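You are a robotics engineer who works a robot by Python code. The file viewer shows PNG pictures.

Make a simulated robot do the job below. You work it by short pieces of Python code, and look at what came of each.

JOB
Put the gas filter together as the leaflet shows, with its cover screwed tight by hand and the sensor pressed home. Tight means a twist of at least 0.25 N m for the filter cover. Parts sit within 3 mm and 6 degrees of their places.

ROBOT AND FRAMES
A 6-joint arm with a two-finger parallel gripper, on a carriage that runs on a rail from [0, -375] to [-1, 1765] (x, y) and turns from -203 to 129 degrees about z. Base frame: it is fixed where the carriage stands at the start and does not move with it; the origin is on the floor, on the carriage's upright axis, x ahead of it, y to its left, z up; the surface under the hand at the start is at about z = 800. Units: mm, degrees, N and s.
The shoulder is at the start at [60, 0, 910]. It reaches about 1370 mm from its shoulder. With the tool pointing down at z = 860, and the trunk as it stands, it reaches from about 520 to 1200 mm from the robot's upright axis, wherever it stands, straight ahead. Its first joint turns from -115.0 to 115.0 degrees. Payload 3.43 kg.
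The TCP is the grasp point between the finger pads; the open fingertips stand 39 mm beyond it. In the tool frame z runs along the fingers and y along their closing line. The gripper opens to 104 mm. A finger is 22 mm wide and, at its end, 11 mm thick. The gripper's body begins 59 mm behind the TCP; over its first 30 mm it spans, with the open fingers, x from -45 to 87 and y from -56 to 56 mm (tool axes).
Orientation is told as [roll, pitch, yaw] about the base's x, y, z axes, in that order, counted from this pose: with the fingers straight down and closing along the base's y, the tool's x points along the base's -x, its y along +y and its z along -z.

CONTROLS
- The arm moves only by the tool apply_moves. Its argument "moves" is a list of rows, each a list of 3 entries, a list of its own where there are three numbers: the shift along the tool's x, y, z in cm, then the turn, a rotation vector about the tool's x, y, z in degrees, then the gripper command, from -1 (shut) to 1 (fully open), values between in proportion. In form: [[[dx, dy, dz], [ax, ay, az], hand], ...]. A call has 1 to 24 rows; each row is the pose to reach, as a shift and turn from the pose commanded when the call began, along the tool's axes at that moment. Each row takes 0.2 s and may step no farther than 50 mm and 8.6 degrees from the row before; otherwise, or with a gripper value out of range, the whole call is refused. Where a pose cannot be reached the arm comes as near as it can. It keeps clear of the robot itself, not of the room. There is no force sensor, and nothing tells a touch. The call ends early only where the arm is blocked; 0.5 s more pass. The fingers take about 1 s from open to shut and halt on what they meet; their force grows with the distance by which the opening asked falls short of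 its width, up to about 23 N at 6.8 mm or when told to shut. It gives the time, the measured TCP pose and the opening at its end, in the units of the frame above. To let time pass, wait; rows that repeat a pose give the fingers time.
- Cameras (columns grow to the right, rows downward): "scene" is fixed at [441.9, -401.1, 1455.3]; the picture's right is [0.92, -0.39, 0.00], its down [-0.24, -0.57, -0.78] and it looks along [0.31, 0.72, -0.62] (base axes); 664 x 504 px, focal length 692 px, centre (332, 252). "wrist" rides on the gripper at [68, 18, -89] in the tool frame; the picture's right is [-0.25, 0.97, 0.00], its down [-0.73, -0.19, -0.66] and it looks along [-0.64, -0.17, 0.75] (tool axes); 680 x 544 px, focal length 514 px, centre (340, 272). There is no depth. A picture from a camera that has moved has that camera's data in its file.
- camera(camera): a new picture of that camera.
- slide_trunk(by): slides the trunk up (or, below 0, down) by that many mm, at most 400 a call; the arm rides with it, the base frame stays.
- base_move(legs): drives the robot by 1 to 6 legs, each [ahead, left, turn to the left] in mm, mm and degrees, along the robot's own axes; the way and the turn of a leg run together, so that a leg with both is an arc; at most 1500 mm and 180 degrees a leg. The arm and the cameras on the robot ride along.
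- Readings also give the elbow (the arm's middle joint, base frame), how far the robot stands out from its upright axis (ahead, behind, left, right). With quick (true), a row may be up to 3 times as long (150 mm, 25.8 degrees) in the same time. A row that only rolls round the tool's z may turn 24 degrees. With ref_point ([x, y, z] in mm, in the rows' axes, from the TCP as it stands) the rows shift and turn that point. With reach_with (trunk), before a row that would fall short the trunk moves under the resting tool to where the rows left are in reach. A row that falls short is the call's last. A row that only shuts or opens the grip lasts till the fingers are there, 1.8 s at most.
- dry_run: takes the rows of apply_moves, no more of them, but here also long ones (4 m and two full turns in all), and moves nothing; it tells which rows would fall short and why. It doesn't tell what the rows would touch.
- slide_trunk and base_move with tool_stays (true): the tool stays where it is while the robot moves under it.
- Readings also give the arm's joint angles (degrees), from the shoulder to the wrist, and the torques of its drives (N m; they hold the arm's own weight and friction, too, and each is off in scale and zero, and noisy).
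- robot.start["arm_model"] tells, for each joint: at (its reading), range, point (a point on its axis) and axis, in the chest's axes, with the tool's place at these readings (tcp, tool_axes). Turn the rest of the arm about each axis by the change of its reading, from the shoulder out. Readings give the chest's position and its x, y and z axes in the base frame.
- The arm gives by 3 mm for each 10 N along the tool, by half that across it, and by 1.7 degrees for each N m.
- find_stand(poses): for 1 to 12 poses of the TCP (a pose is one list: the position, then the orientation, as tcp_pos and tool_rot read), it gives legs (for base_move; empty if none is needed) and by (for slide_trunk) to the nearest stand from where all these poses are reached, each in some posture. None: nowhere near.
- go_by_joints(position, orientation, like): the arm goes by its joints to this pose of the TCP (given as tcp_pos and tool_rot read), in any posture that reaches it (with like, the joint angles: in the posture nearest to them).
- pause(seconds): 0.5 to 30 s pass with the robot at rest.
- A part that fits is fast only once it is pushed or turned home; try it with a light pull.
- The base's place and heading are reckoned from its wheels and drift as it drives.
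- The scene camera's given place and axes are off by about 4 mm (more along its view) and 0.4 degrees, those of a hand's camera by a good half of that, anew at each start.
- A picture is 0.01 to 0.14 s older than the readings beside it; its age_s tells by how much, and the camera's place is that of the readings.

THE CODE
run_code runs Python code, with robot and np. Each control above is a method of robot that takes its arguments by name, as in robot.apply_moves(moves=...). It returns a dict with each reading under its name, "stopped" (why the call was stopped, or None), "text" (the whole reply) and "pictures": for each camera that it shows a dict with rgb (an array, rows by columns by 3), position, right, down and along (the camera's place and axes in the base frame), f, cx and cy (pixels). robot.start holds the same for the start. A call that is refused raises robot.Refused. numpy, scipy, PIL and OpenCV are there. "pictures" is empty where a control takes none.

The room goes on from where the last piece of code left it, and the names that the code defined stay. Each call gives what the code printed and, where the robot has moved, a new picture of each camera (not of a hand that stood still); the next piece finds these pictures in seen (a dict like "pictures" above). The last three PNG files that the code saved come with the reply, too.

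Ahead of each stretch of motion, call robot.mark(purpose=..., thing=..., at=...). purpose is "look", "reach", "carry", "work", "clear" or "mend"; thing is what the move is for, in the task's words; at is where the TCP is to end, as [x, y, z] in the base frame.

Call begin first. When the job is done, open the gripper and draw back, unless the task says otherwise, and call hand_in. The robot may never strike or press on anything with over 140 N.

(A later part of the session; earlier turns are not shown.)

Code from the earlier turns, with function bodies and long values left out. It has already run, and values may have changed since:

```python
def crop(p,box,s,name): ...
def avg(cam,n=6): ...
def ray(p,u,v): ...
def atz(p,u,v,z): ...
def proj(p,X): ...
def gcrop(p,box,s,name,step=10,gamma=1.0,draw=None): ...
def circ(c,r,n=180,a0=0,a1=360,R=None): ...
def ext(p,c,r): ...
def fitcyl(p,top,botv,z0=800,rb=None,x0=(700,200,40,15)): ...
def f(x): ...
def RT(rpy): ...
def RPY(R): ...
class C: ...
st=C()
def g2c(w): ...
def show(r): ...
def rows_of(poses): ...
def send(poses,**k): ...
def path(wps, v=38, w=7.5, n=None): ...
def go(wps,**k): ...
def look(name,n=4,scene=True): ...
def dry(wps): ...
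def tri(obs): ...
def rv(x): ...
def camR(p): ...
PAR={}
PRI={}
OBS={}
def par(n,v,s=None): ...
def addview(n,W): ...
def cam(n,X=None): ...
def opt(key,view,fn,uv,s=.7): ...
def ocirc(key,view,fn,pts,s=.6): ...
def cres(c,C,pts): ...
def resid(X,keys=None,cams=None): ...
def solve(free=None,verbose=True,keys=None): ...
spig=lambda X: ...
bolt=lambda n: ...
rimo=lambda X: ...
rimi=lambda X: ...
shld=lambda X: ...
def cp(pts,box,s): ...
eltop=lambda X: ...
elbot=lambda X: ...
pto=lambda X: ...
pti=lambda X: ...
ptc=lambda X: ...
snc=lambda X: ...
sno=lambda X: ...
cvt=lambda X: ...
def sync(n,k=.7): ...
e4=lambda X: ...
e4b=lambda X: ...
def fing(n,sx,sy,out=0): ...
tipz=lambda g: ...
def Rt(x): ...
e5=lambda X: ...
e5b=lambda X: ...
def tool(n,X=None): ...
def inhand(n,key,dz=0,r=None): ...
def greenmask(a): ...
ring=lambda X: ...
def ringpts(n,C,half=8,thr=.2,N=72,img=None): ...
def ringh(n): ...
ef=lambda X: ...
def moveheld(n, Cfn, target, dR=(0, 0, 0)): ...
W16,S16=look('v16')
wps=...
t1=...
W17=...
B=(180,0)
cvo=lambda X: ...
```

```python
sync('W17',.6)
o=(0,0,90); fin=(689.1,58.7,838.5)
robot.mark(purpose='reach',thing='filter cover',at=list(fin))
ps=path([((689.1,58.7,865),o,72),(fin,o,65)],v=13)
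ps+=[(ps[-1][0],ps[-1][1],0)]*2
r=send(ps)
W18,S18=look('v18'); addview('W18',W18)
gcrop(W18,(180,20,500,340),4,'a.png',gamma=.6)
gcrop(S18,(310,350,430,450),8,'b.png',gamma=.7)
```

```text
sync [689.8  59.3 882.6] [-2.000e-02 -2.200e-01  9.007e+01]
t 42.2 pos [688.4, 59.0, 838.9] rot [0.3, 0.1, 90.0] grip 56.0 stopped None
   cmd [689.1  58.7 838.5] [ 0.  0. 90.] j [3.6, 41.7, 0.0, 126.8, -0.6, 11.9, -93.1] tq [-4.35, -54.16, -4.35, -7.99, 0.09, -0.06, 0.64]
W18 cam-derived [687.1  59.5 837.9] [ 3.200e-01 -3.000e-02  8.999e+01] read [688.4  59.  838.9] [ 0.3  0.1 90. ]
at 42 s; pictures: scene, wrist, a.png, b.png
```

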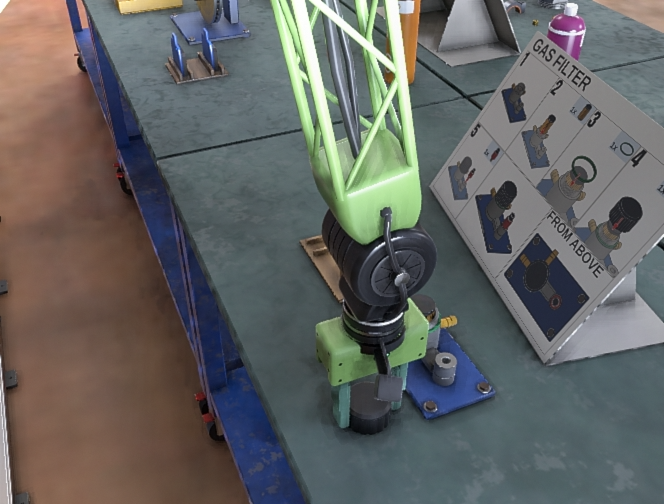

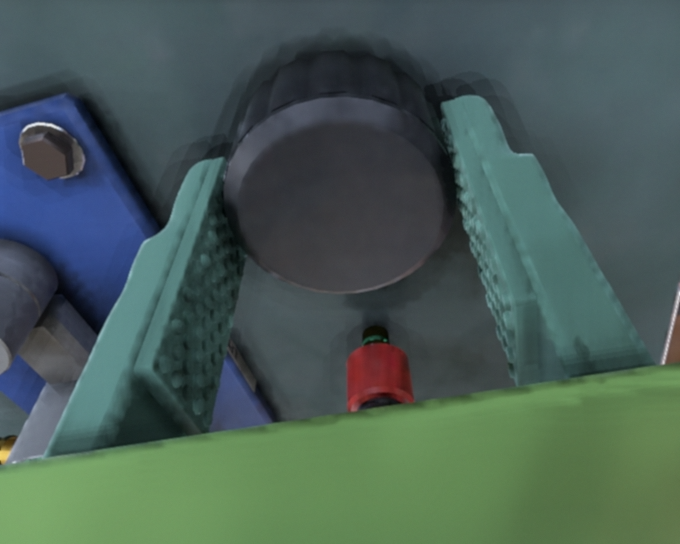

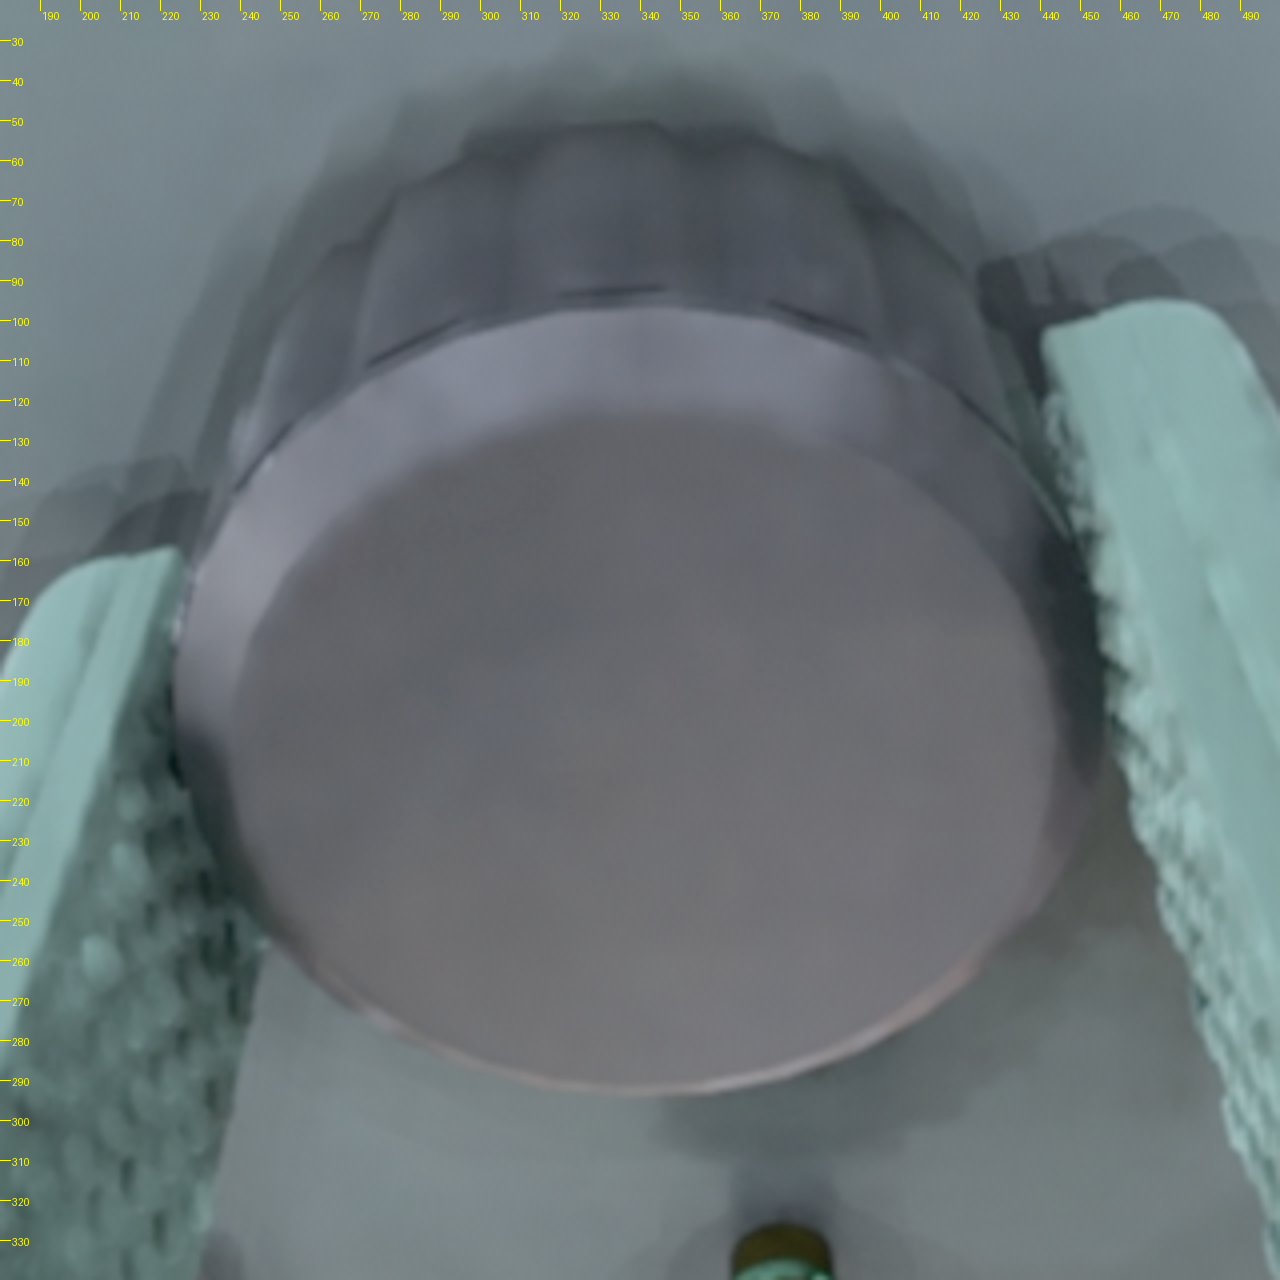

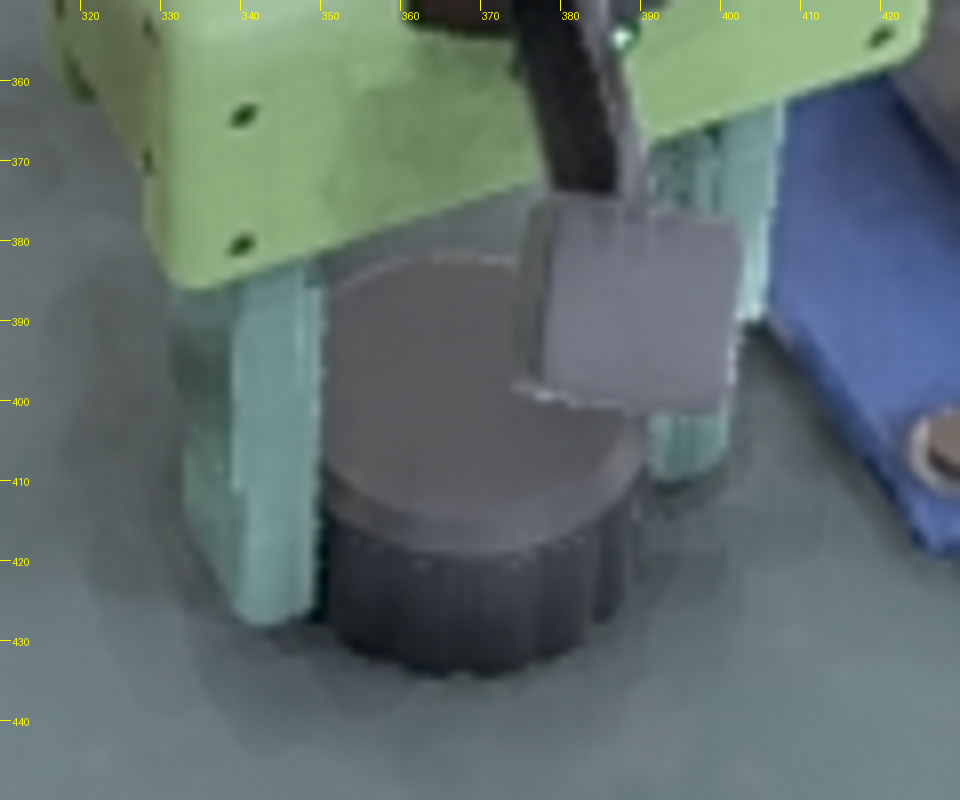

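```python
par('Ch',[0,0,9.3,0,0],[4,4,2,1,1])
def covh(n,which='top'):
    def fn(X):
        p,R=tool(n,X); h=X['Ch']; Q=R@Rt(h[3:5])
        dz,rr={'top':(0,X['Cv'][3]),'out':(X['Cv'][2]-X['Co'][0],X['Co'][1]),'bot':(X['Cv'][2]-X['zt'][0],X['Co'][1]+.2)}[which]
        return (p+R@h[:3]+Q[:,2]*dz,rr,Q)
    return fn
B=(180,20)
ocirc('co18','W18',covh('W18','out'),cp([(172,690),(1108,700),(640,306),(450,341),(880,352),(280,450),(1000,440),(640,1097),(400,1038),(900,1030),(260,920),(1030,920)],B,4),.8)
ocirc('cv18','W18',covh('W18'),cp([(232,730),(1057,720),(640,412),(400,480),(900,480)],B,4),1.2)
ocirc('cb18','W18',covh('W18','bot'),cp([(610,122),(440,170),(800,158),(325,255),(930,232)],B,4),1.5)
opt('b218','W18',bolt('b2'),(44,156),2)
OBS['c18z']=('x',None,lambda X:(covh('W18')(X)[0][2]-X['Cv'][2])/.3,None,1)
OBS['c18t']=('x',None,lambda X:covh('W18')(X)[2][:2,2]*57.3/.4,None,1)
solve(['Ch','v_W18'],keys=['co18','cv18','cb18','b218','c18z','c18t'])
h=PAR['Ch']; bot=h[:3]+Rt(h[3:])[:,2]*30.1
o=(0,0,160); tgt=np.r_[PAR['H'],865]-RT(o)@bot; print(bot,tgt)
sync('W18',.3)
wps=[((690,59,870),(0,0,94),0),((715,74,912),(0,0,115),0),((775,119,930),(0,0,150),0),((tgt[0],tgt[1],922),o,0),(tgt,o,0)]
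t1=dry([(w[0],w[1]) for w in wps]); print(t1)
if 'every' in t1:
    robot.mark(purpose='carry',thing='filter cover',at=[float(x) for x in tgt])
    r=go(wps,v=19,w=7.5)
    W19,S19=look('v19'); addview('W19',W19)
    gcrop(W19,(180,0,500,320),4,'a.png',gamma=.6)
    gcrop(S19,(370,250,480,360),9,'b.png',gamma=.7)
```

```text
Ch [-0.84  0.26  9.98  0.32  0.25] +- [0.2 0.1 0.3 0.3 0.3]
v_W18 [ 0.42 -0.21  0.75  0.01 -0.02 -0.  ] +- [0.4 0.4 0.4 0.1 0.1 0.1]
{'co18': 0.9, 'cv18': 1.7, 'cb18': 0.8, 'b218': 1.4, 'c18z': 0.5, 'c18t': 0.5}
[-0.71090286  0.09282134 40.07747255] [797.06536096 133.4553109  905.07747255]
sync [688.8  58.8 838.7] [9.e-02 1.e-02 9.e+01]
every row is in reach
t 45.4 pos [795.2, 133.5, 903.0] rot [0.2, -0.1, 159.9] grip 56.0 stopped None
   cmd [797.1 133.5 905.1] [  0.   0. 160.] j [-2.8, 40.5, 0.0, 112.0, -0.3, 27.7, -157.0] tq [-3.86, -57.65, -3.82, -12.59, -0.14, -0.23, 0.74]
W19 cam-derived [795.3 134.3 904. ] [ 8.000e-02 -2.300e-01  1.599e+02] read [795.2 133.5 903. ] [ 2.000e-01 -1.000e-01  1.599e+02]
at 45 s; pictures: scene, wrist, a.png, b.png
```

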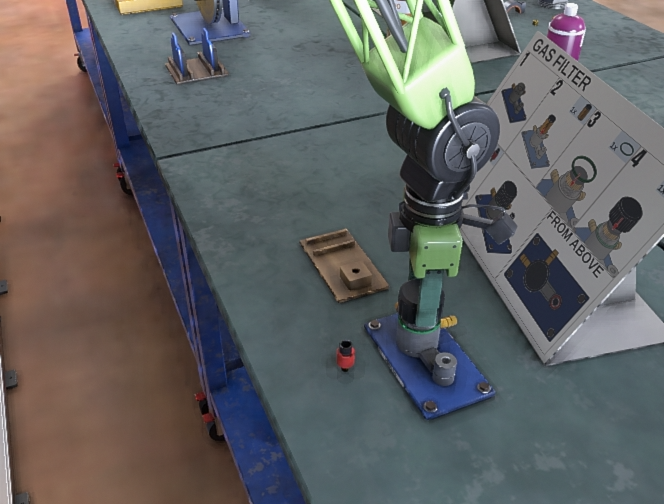

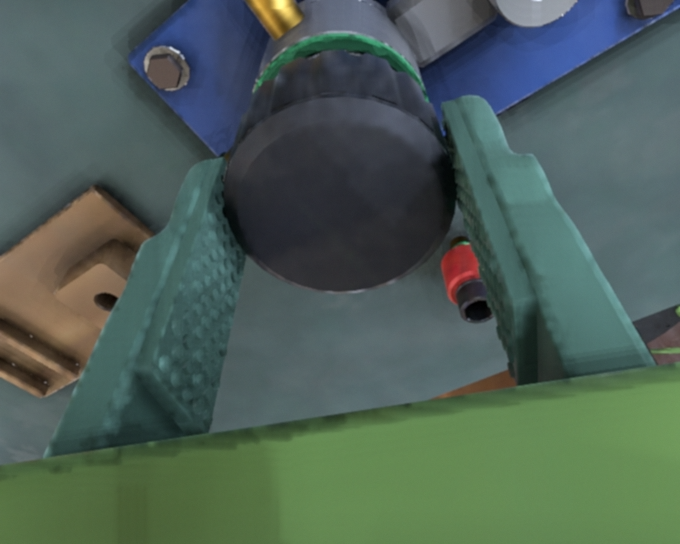

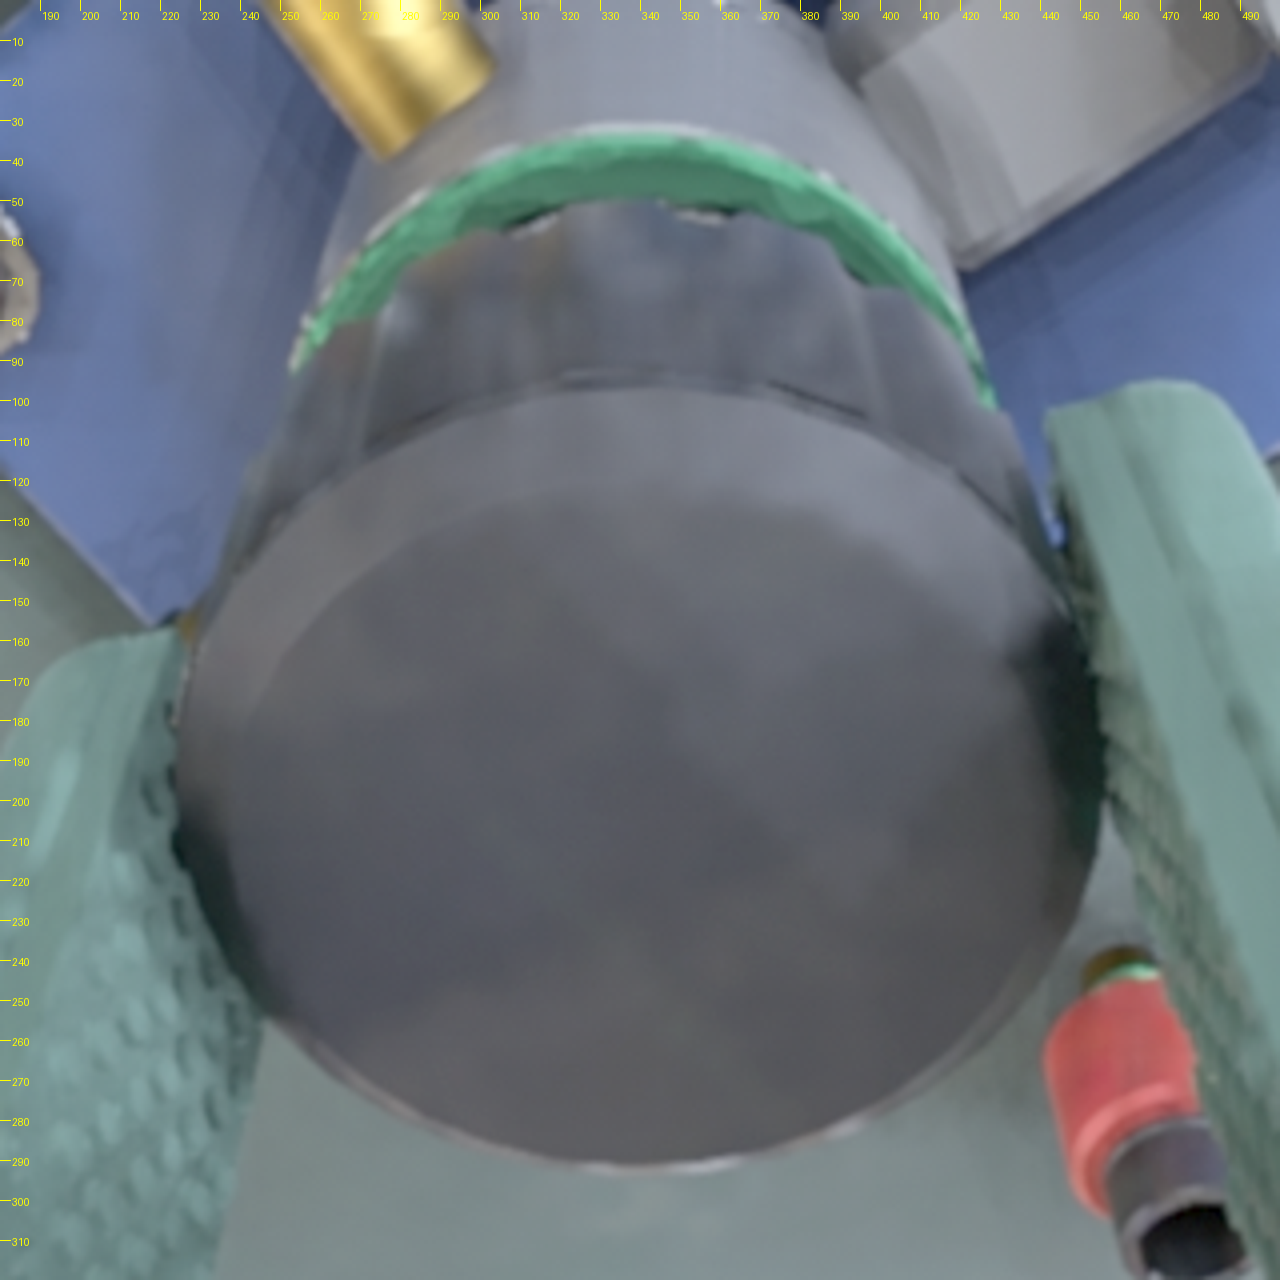

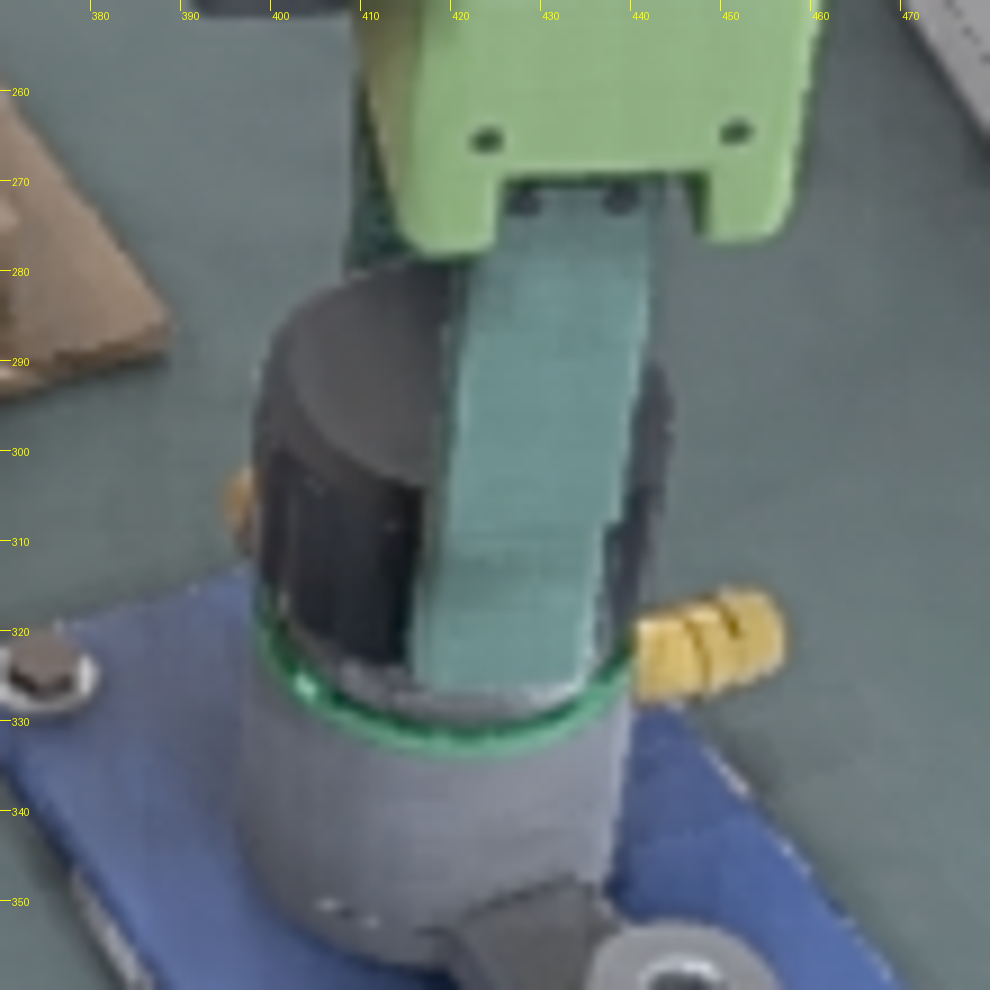

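```python
B=(180,0)
ocirc('co19','W19',covh('W19','out'),cp([(173,780),(1108,780),(640,388),(450,423),(880,433),(280,532),(640,1176),(400,1117),(850,1133),(260,1000)],B,4),.8)
ocirc('cb19','W19',covh('W19','bot'),cp([(620,200),(470,230),(790,228),(345,322),(900,290)],B,4),1.2)
ocirc('sh19','W19',shld,cp([(640,123),(490,152),(420,192),(825,175),(292,362),(305,322)],B,4),.8)
opt('b319','W19',bolt('b3'),(165,73),1.5); opt('sn19','W19',snc,(477.5,310),1.5)
B=(370,250)
ocirc('co19S','S',covh('W19','out'),cp([(252,420),(673,410),(320,487),(400,514),(275,455)],B,9),.7)
ocirc('cv19S','S',covh('W19'),cp([(290,385),(400,266),(340,450),(410,478),(315,315)],B,9),.8)
solve(verbose=False)
print({k:round(float(np.sqrt(np.mean(v**2))*OBS[k][4]),1) for k,v in resid(PAR).items() if '19' in k or '18' in k})
for n in ('Ch','H','rim','sh','wc','v_W19','Sn','port'): print(n,PAR[n].round(2))
print(covh('W19','bot')(PAR),tool('W19')[0],RPY(tool('W19')[1]))
```

```text
{'co18': 0.7, 'cv18': 0.9, 'cb18': 0.8, 'b218': 0.8, 'c18z': 0.4, 'c18t': 0.4, 'co19': 0.7, 'cb19': 0.8, 'sh19': 0.3, 'b319': 0.7, 'sn19': 1.7, 'co19S': 0.9, 'cv19S': 0.5}
Ch [-0.67  0.28  9.39  0.32  0.18]
H [796.1  133.63]
rim [860.37  22.96  19.08]
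sh [848.4   26.86]
wc [-0.87 -0.16 -0.79  0.06 -0.28  0.11]
v_W19 [ 0.31  0.06  0.21 -0.01 -0.01  0.02]
Sn [694.26 133.47 844.38   8.12]
port [796.34  67.55 838.34  12.92   5.51]
(array([794.85986481, 133.97784858, 863.6184132 ]), np.float64(28.00460444457298), array([[ 9.39188165e-01, -3.43399957e-01,  1.43520497e-03],
       [-3.43402680e-01, -9.39184505e-01,  2.65792246e-03],
       [ 4.35191807e-04, -2.98914256e-03, -9.99995438e-01]])) [795.57942165 133.94607891 903.68799093] [ 1.51489474e-01 -1.54674237e-01  1.59915709e+02]
at 45 s; pictures: none, as the robot has not moved
```

```python
pn,Rn=moveheld('W19',covh('W19','bot'),np.r_[PAR['H'],855.0],(0,0,0)); print(pn,RPY(Rn))
robot.mark(purpose='carry',thing='filter cover',at=[float(x) for x in pn])
p0=pn.copy(); p0[2]=st.p[2]-.7
ps=[(p0,Rn,0)]+[(p0+(pn-p0)*k,Rn,0) for k in (.15,.35,.55,.75,.9,1)]
r=send(ps)
W20,S20=look('v20'); addview('W20',W20)
gcrop(W20,(180,0,500,320),4,'a.png',gamma=.6)
gcrop(S20,(370,250,480,360),9,'b.png',gamma=.7)
```

```text
[798.30142445 133.10283206 896.45905935] [  0.   0. 160.]
t 47.0 pos [798.3, 132.7, 898.4] rot [0.2, 0.0, 159.9] grip 56.0 stopped None
   cmd [798.3 133.1 896.5] [  0.   0. 160.] j [-2.7, 41.0, 0.0, 111.8, -0.5, 27.2, -156.7] tq [-4.06, -50.58, -3.94, -10.77, -0.25, -0.61, 0.74]
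W20 cam-derived [795.9 134.5 899.8] [ 2.100e-01 -8.000e-02  1.598e+02] read [798.3 132.7 898.4] [  0.2   0.  159.9]
at 47 s; pictures: scene, wrist, a.png, b.png
```

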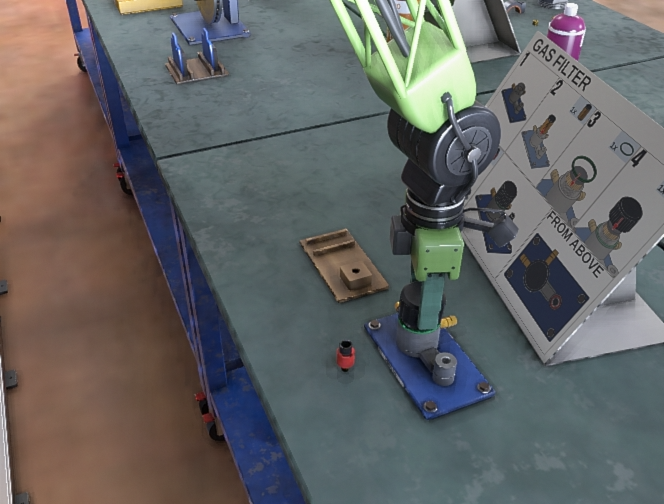

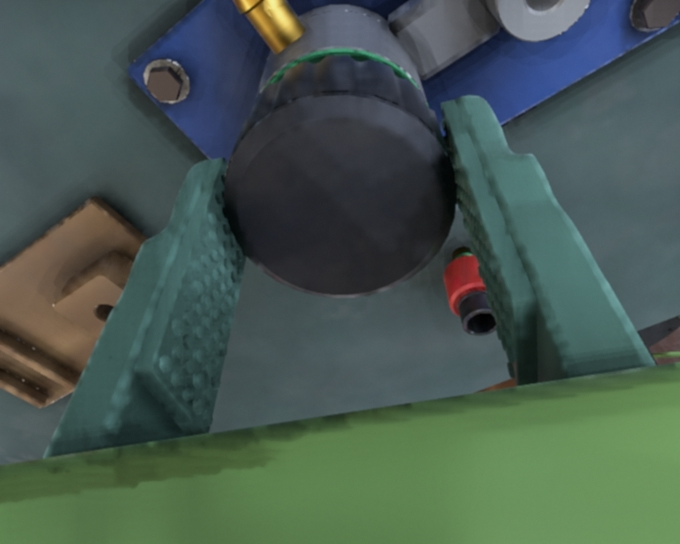

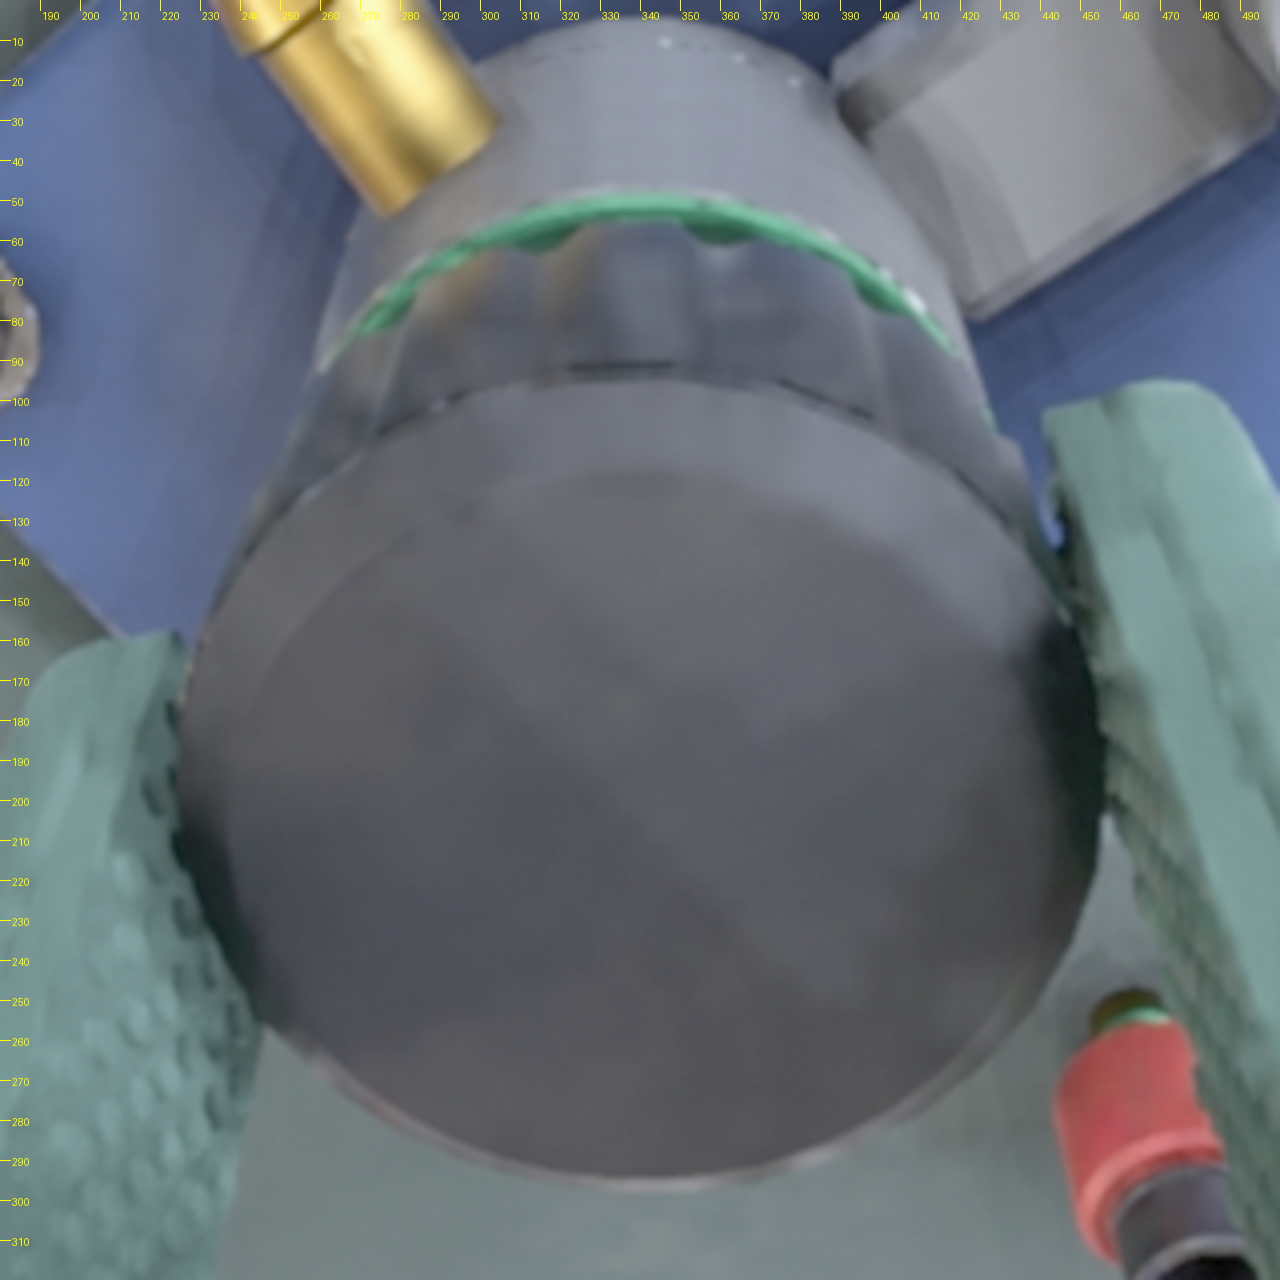

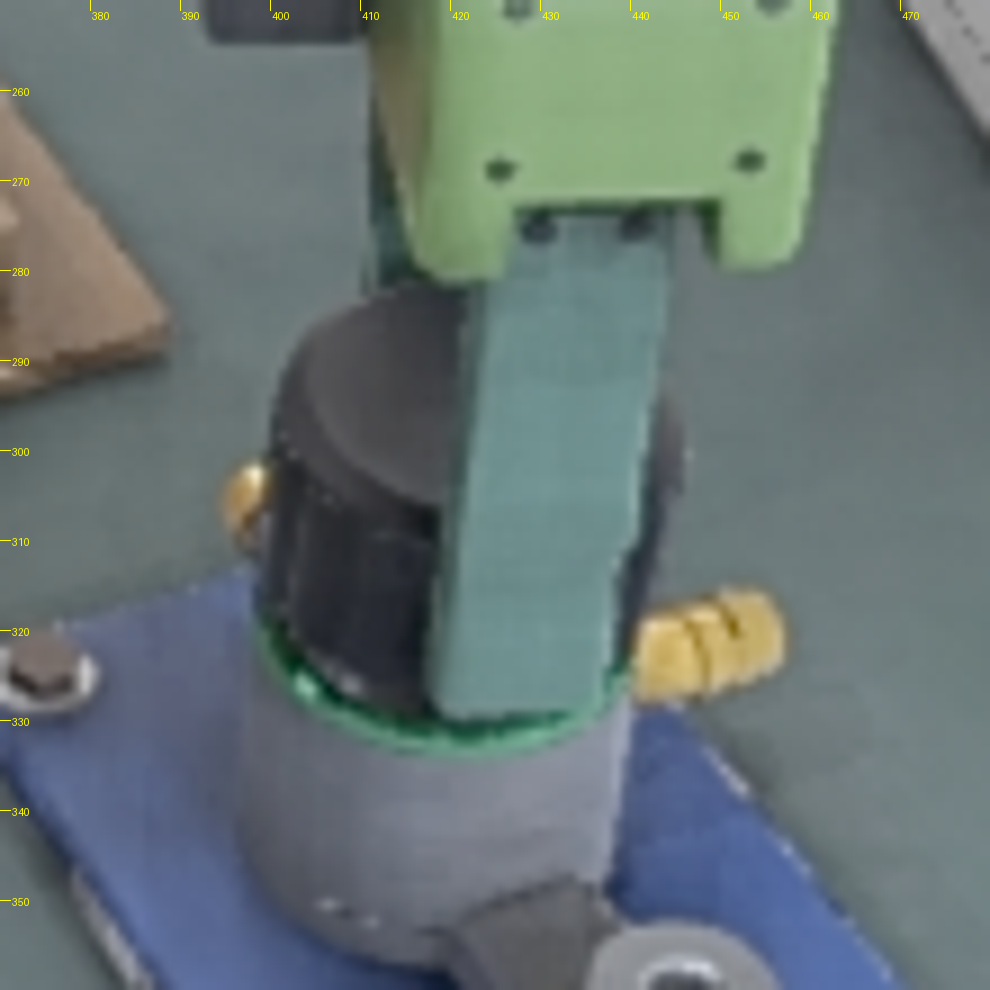

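```python
def covk(n,key,which='top'):
    def fn(X):
        p,R=tool(n,X); h=X[key]; Q=R@Rt(h[3:5])
        dz,rr={'top':(0,X['Cv'][3]),'out':(X['Cv'][2]-X['Co'][0],X['Co'][1]),'bot':(X['Cv'][2]-X['zt'][0],X['Co'][1]+.2)}[which]
        return (p+R@h[:3]+Q[:,2]*dz,rr,Q)
    return fn
par('Ch20',PAR['Ch'],[3,.3,2,.5,8]); PRI['v_W20'][1][:3]=1.0
B=(180,0)
ocirc('co20','W20',covk('W20','Ch20','out'),cp([(173,780),(1106,780),(640,379),(450,410),(880,427),(280,530),(640,1192),(400,1128),(850,1144),(260,1010)],B,4),.8)
ocirc('cb20','W20',covk('W20','Ch20','bot'),cp([(630,222),(480,250),(800,248),(360,335),(910,310)],B,4),1.2)
ocirc('sh20','W20',shld,cp([(640,187),(490,216),(420,255),(825,235),(320,372),(915,300)],B,4),.8)
opt('b320','W20',bolt('b3'),(164.5,85),1.5); opt('sn20','W20',snc,(480,322),1.5)
B=(370,250)
ocirc('co20S','S',covk('W20','Ch20','out'),cp([(271,430),(690,455),(340,510),(420,535),(295,475)],B,9),.7)
ocirc('cv20S','S',covk('W20','Ch20'),cp([(308,400),(400,285),(360,470),(430,503),(335,330)],B,9),.8)
ks=[k for k in OBS if '20' in k]
solve(['Ch20','v_W20'],keys=ks)
c=covk('W20','Ch20','bot')(PAR); print(c[0],c[2][:,2],covk('W20','Ch20')(PAR)[0],tool('W20')[0],RPY(tool('W20')[1]))
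q=circ(c[0],23.2,13,R=c[2]); print(np.c_[np.hypot(*(q[:,:2]-PAR['H']).T),q].round(1))
```

```text
Ch20 [-0.66  0.18  9.68  0.35 -2.91] +- [0.2 0.1 0.3 0.4 0.4]
v_W20 [ 0.95 -0.74  0.54 -0.01 -0.    0.03] +- [0.2 0.2 0.5 0.1 0.1 0.1]
{'co20': 0.8, 'cb20': 0.6, 'sh20': 0.4, 'b320': 0.0, 'sn20': 1.5, 'co20S': 0.9, 'cv20S': 0.4}
[795.87513174 133.49538497 859.33398398] [-0.04742504  0.01980742 -0.99867839] [797.33027635 132.88763297 889.97647746] [798.02967917 132.86281952 899.65586439] [ 2.20286627e-01 -3.32418295e-02  1.59877167e+02]
[[ 23.  817.6 125.5 858.1]
 [ 23.1 810.7 115.7 858.3]
 [ 23.3 799.8 110.6 858.7]
 [ 23.4 787.9 111.7 859.3]
 [ 23.4 778.1 118.6 859.9]
 [ 23.4 773.  129.5 860.3]
 [ 23.3 774.1 141.5 860.5]
 [ 23.2 781.  151.3 860.4]
 [ 23.1 791.9 156.3 860. ]
 [ 23.  803.9 155.3 859.4]
 [ 22.9 813.7 148.4 858.8]
 [ 22.9 818.7 137.5 858.3]
 [ 23.  817.6 125.5 858.1]]
at 47 s; pictures: none, as the robot has not moved
```

```python
robot.mark(purpose='mend',thing='filter cover',at=[796.4,133.5,896.5])
Rn=st.R
ps=[(np.array(p),Rn,0) for p in [(797.8,133.2,898.8),(796.9,133.4,899.3),(796.3,133.5,899.3),(796.3,133.5,898.2),(796.3,133.5,897.2),(796.3,133.5,896.3)]]
r=send(ps)
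W21,S21=look('v21'); addview('W21',W21)
gcrop(W21,(180,0,500,320),4,'a.png',gamma=.6)
gcrop(S21,(370,250,480,360),9,'b.png',gamma=.7)
```

```text
t 48.5 pos [796.0, 132.7, 898.2] rot [0.3, 0.4, 159.9] grip 56.0 stopped None
   cmd [796.3 133.5 896.3] [  0.   0. 160.] j [-2.8, 40.9, 0.0, 112.1, -0.7, 26.7, -156.5] tq [-7.04, -51.77, -3.83, -6.84, 0.46, 1.53, 0.62]
W21 cam-derived [796.5 134.7 898.3] [  0.21   0.31 159.81] read [796.  132.7 898.2] [  0.3   0.4 159.9]
at 49 s; pictures: scene, wrist, a.png, b.png
```

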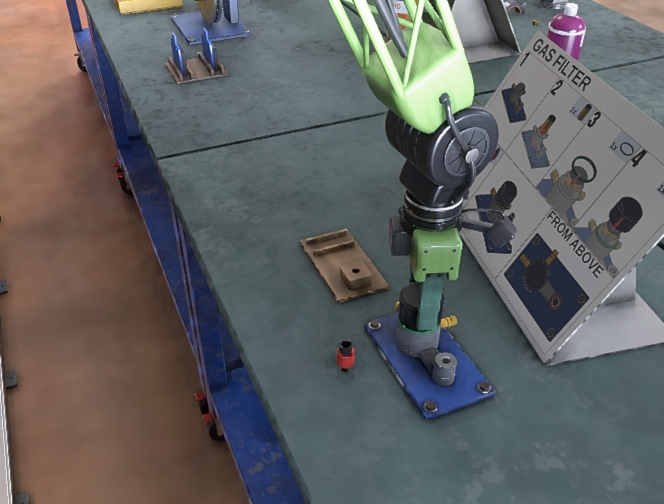

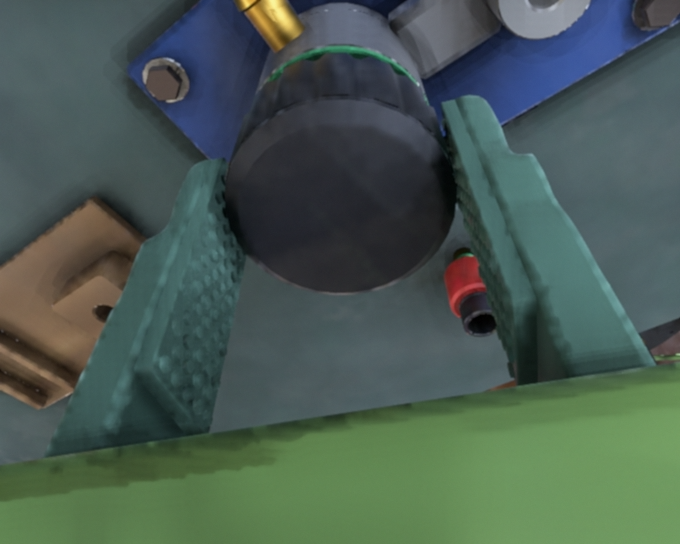

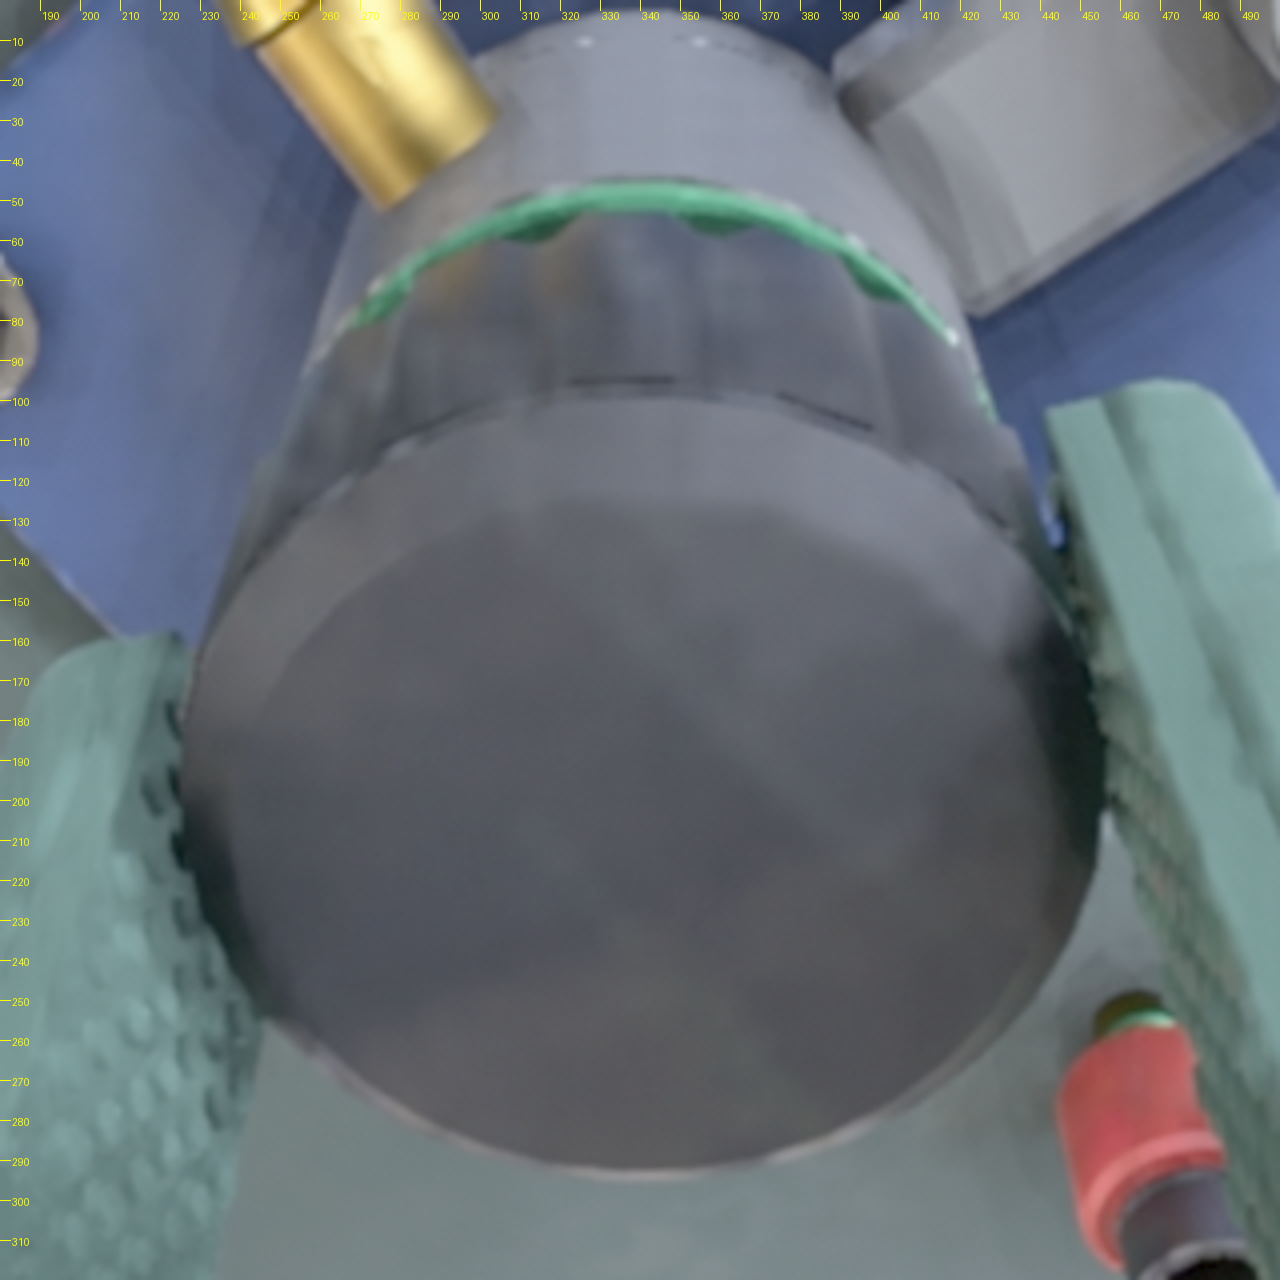

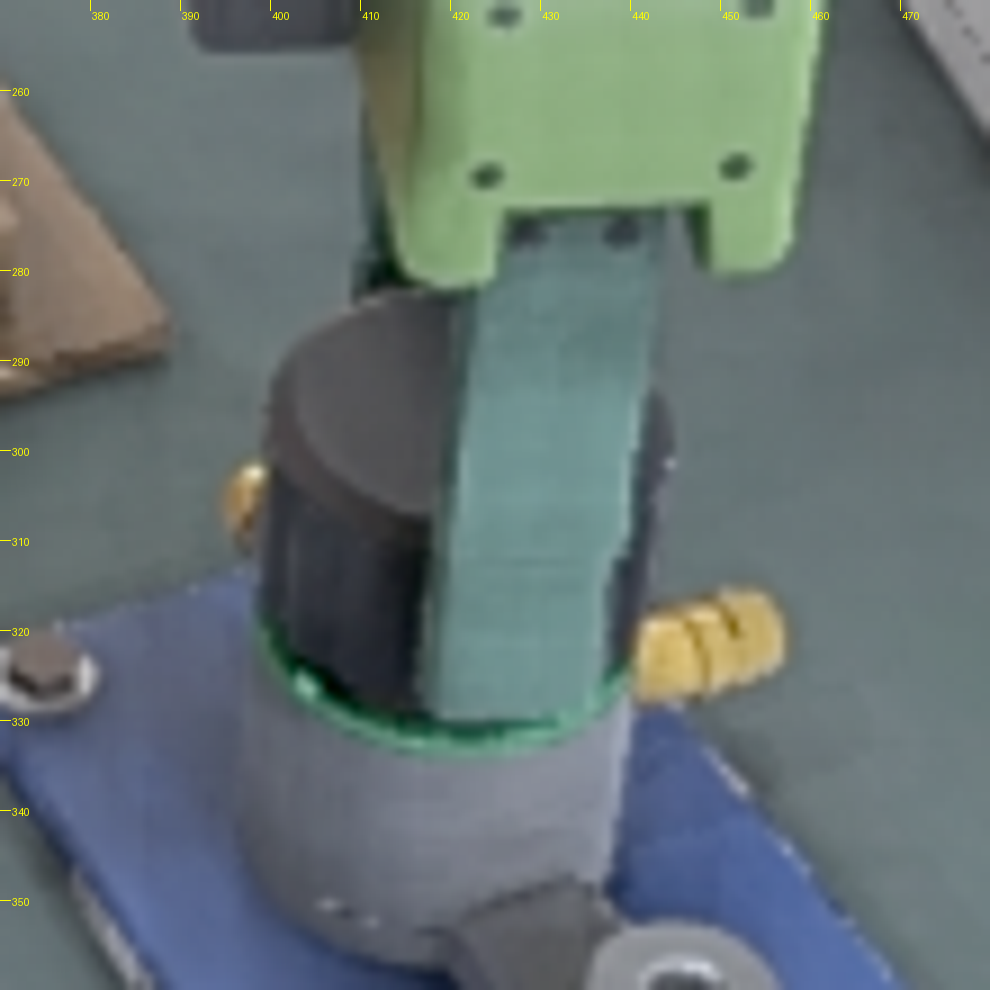

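```python
par('Ch21',PAR['Ch'],[3,.3,2,.5,8]); PRI['v_W21'][1][:3]=1.0
B=(180,0)
ocirc('co21','W21',covk('W21','Ch21','out'),cp([(176,780),(1107,780),(640,394),(450,426),(880,440),(285,538),(640,1181),(400,1120),(850,1137),(260,1003)],B,4),.8)
ocirc('cb21','W21',covk('W21','Ch21','bot'),cp([(630,211),(480,239),(800,238),(360,327),(910,300)],B,4),1.2)
ocirc('sh21','W21',shld,cp([(640,178),(490,207),(420,247),(825,226),(318,365),(953,337)],B,4),.8)
opt('b321','W21',bolt('b3'),(163.5,83.5),1.5); opt('sn21','W21',snc,(480.5,323),1.5)
B=(370,250)
ocirc('co21S','S',covk('W21','Ch21','out'),cp([(263,445),(676,450),(330,522),(410,548),(287,490)],B,9),.7)
ocirc('cv21S','S',covk('W21','Ch21'),cp([(297,415),(400,291),(350,483),(420,512),(325,338)],B,9),.8)
ks=[k for k in OBS if '21' in k and k not in('b217','b218')]
solve(['Ch21','v_W21'],keys=ks)
c=covk('W21','Ch21','bot')(PAR); print(c[0],c[2][:,2],covk('W21','Ch21')(PAR)[0],tool('W21')[0],RPY(tool('W21')[1]))
print(st.last['text'])
```

```text
Ch21 [-1.23  0.23  9.86  0.19 -0.31] +- [0.2 0.1 0.3 0.4 0.4]
v_W21 [ 0.83 -0.23  0.57 -0.    0.01  0.04] +- [0.2 0.2 0.5 0.1 0.1 0.1]
{'co21': 0.7, 'cb21': 0.9, 'sh21': 0.4, 'b321': 0.6, 'sn21': 2.0, 'co21S': 0.6, 'cv21S': 0.4}
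[795.91420293 133.56743565 858.25385849] [ 1.54794133e-04 -1.37556295e-03 -9.99999042e-01] [795.90945337 133.60964211 888.93687352] [797.1010991  133.4639468  898.80660573] [  0.26105558   0.34614439 159.89571215]
t: 48.5
tcp_pos: [796.0, 132.7, 898.2]
tool_rot: [0.3, 0.4, 159.9]
grip_width: 56.0
joint angles: [-2.8, 40.9, 0.0, 112.1, -0.7, 26.7, -156.5]
joint torques: [-7.04, -51.77, -3.83, -6.84, 0.46, 1.53, 0.62]
elbow: [546.1, 124.5, 1502.5]
joints allow a turn about the tool's z of: [330.0, -10.0]
trunk travel left (down, up): [-625.0, 365.0]
robot x, y, heading: [-2.7, 98.5, -0.0]
stands out: [881.0, 309.0, 1897.0, 703.0]
chest position: [0.7, 98.0, 1010.4]
chest axes: [[1.0, 0.0, 0.0], [0.0, 1.0, 0.0001], [0.0, -0.0001, 1.0]]
at 49 s; pictures: none, as the robot has not moved
```

```python
Hc=np.array([796.4,133.5]); OFF=np.array([-1.3,.2,0])
def spose(yaw,z,g=0,off=None):
    R=RT((0,0,yaw)); return (np.r_[Hc,z]-R@(OFF if off is None else off),R,g)
def screw(y0,y1,z0,z1,step=15,g=0,off=None):
    N=max(2,int(np.ceil(abs(y1-y0)/step))+1)
    wt=np.minimum(1,np.minimum(np.arange(1,N+1),np.arange(N,0,-1))/2.); u=np.cumsum(wt)/wt.sum()
    return send([spose(y0+(y1-y0)*k,z0+(z1-z0)*k,g,off) for k in u],quick=True)
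robot.mark(purpose='work',thing='filter cover',at=[796.4,133.5,895.8])
r=screw(160,20,896.6,895.6)
W22,S22=look('v22',n=3); addview('W22',W22)
gcrop(W22,(180,0,500,320),4,'a.png',gamma=.6)
gcrop(S22,(370,250,480,360),9,'b.png',gamma=.7)
```

```text
t 51.1 pos [795.8, 132.7, 897.4] rot [0.1, 0.0, 20.3] grip 56.0 stopped None
   cmd [795.2 132.9 895.6] [ 0.  0. 20.] j [-2.7, 40.9, 0.0, 112.2, 0.3, 27.0, -17.8] tq [-1.17, -52.83, -4.06, -10.31, -0.36, 0.4, 0.51]
W22 cam-derived [795.  132.9 897.3] [ 0.16  0.05 20.11] read [795.8 132.7 897.4] [ 0.1  0.  20.3]
at 51 s; pictures: scene, wrist, a.png, b.png
```

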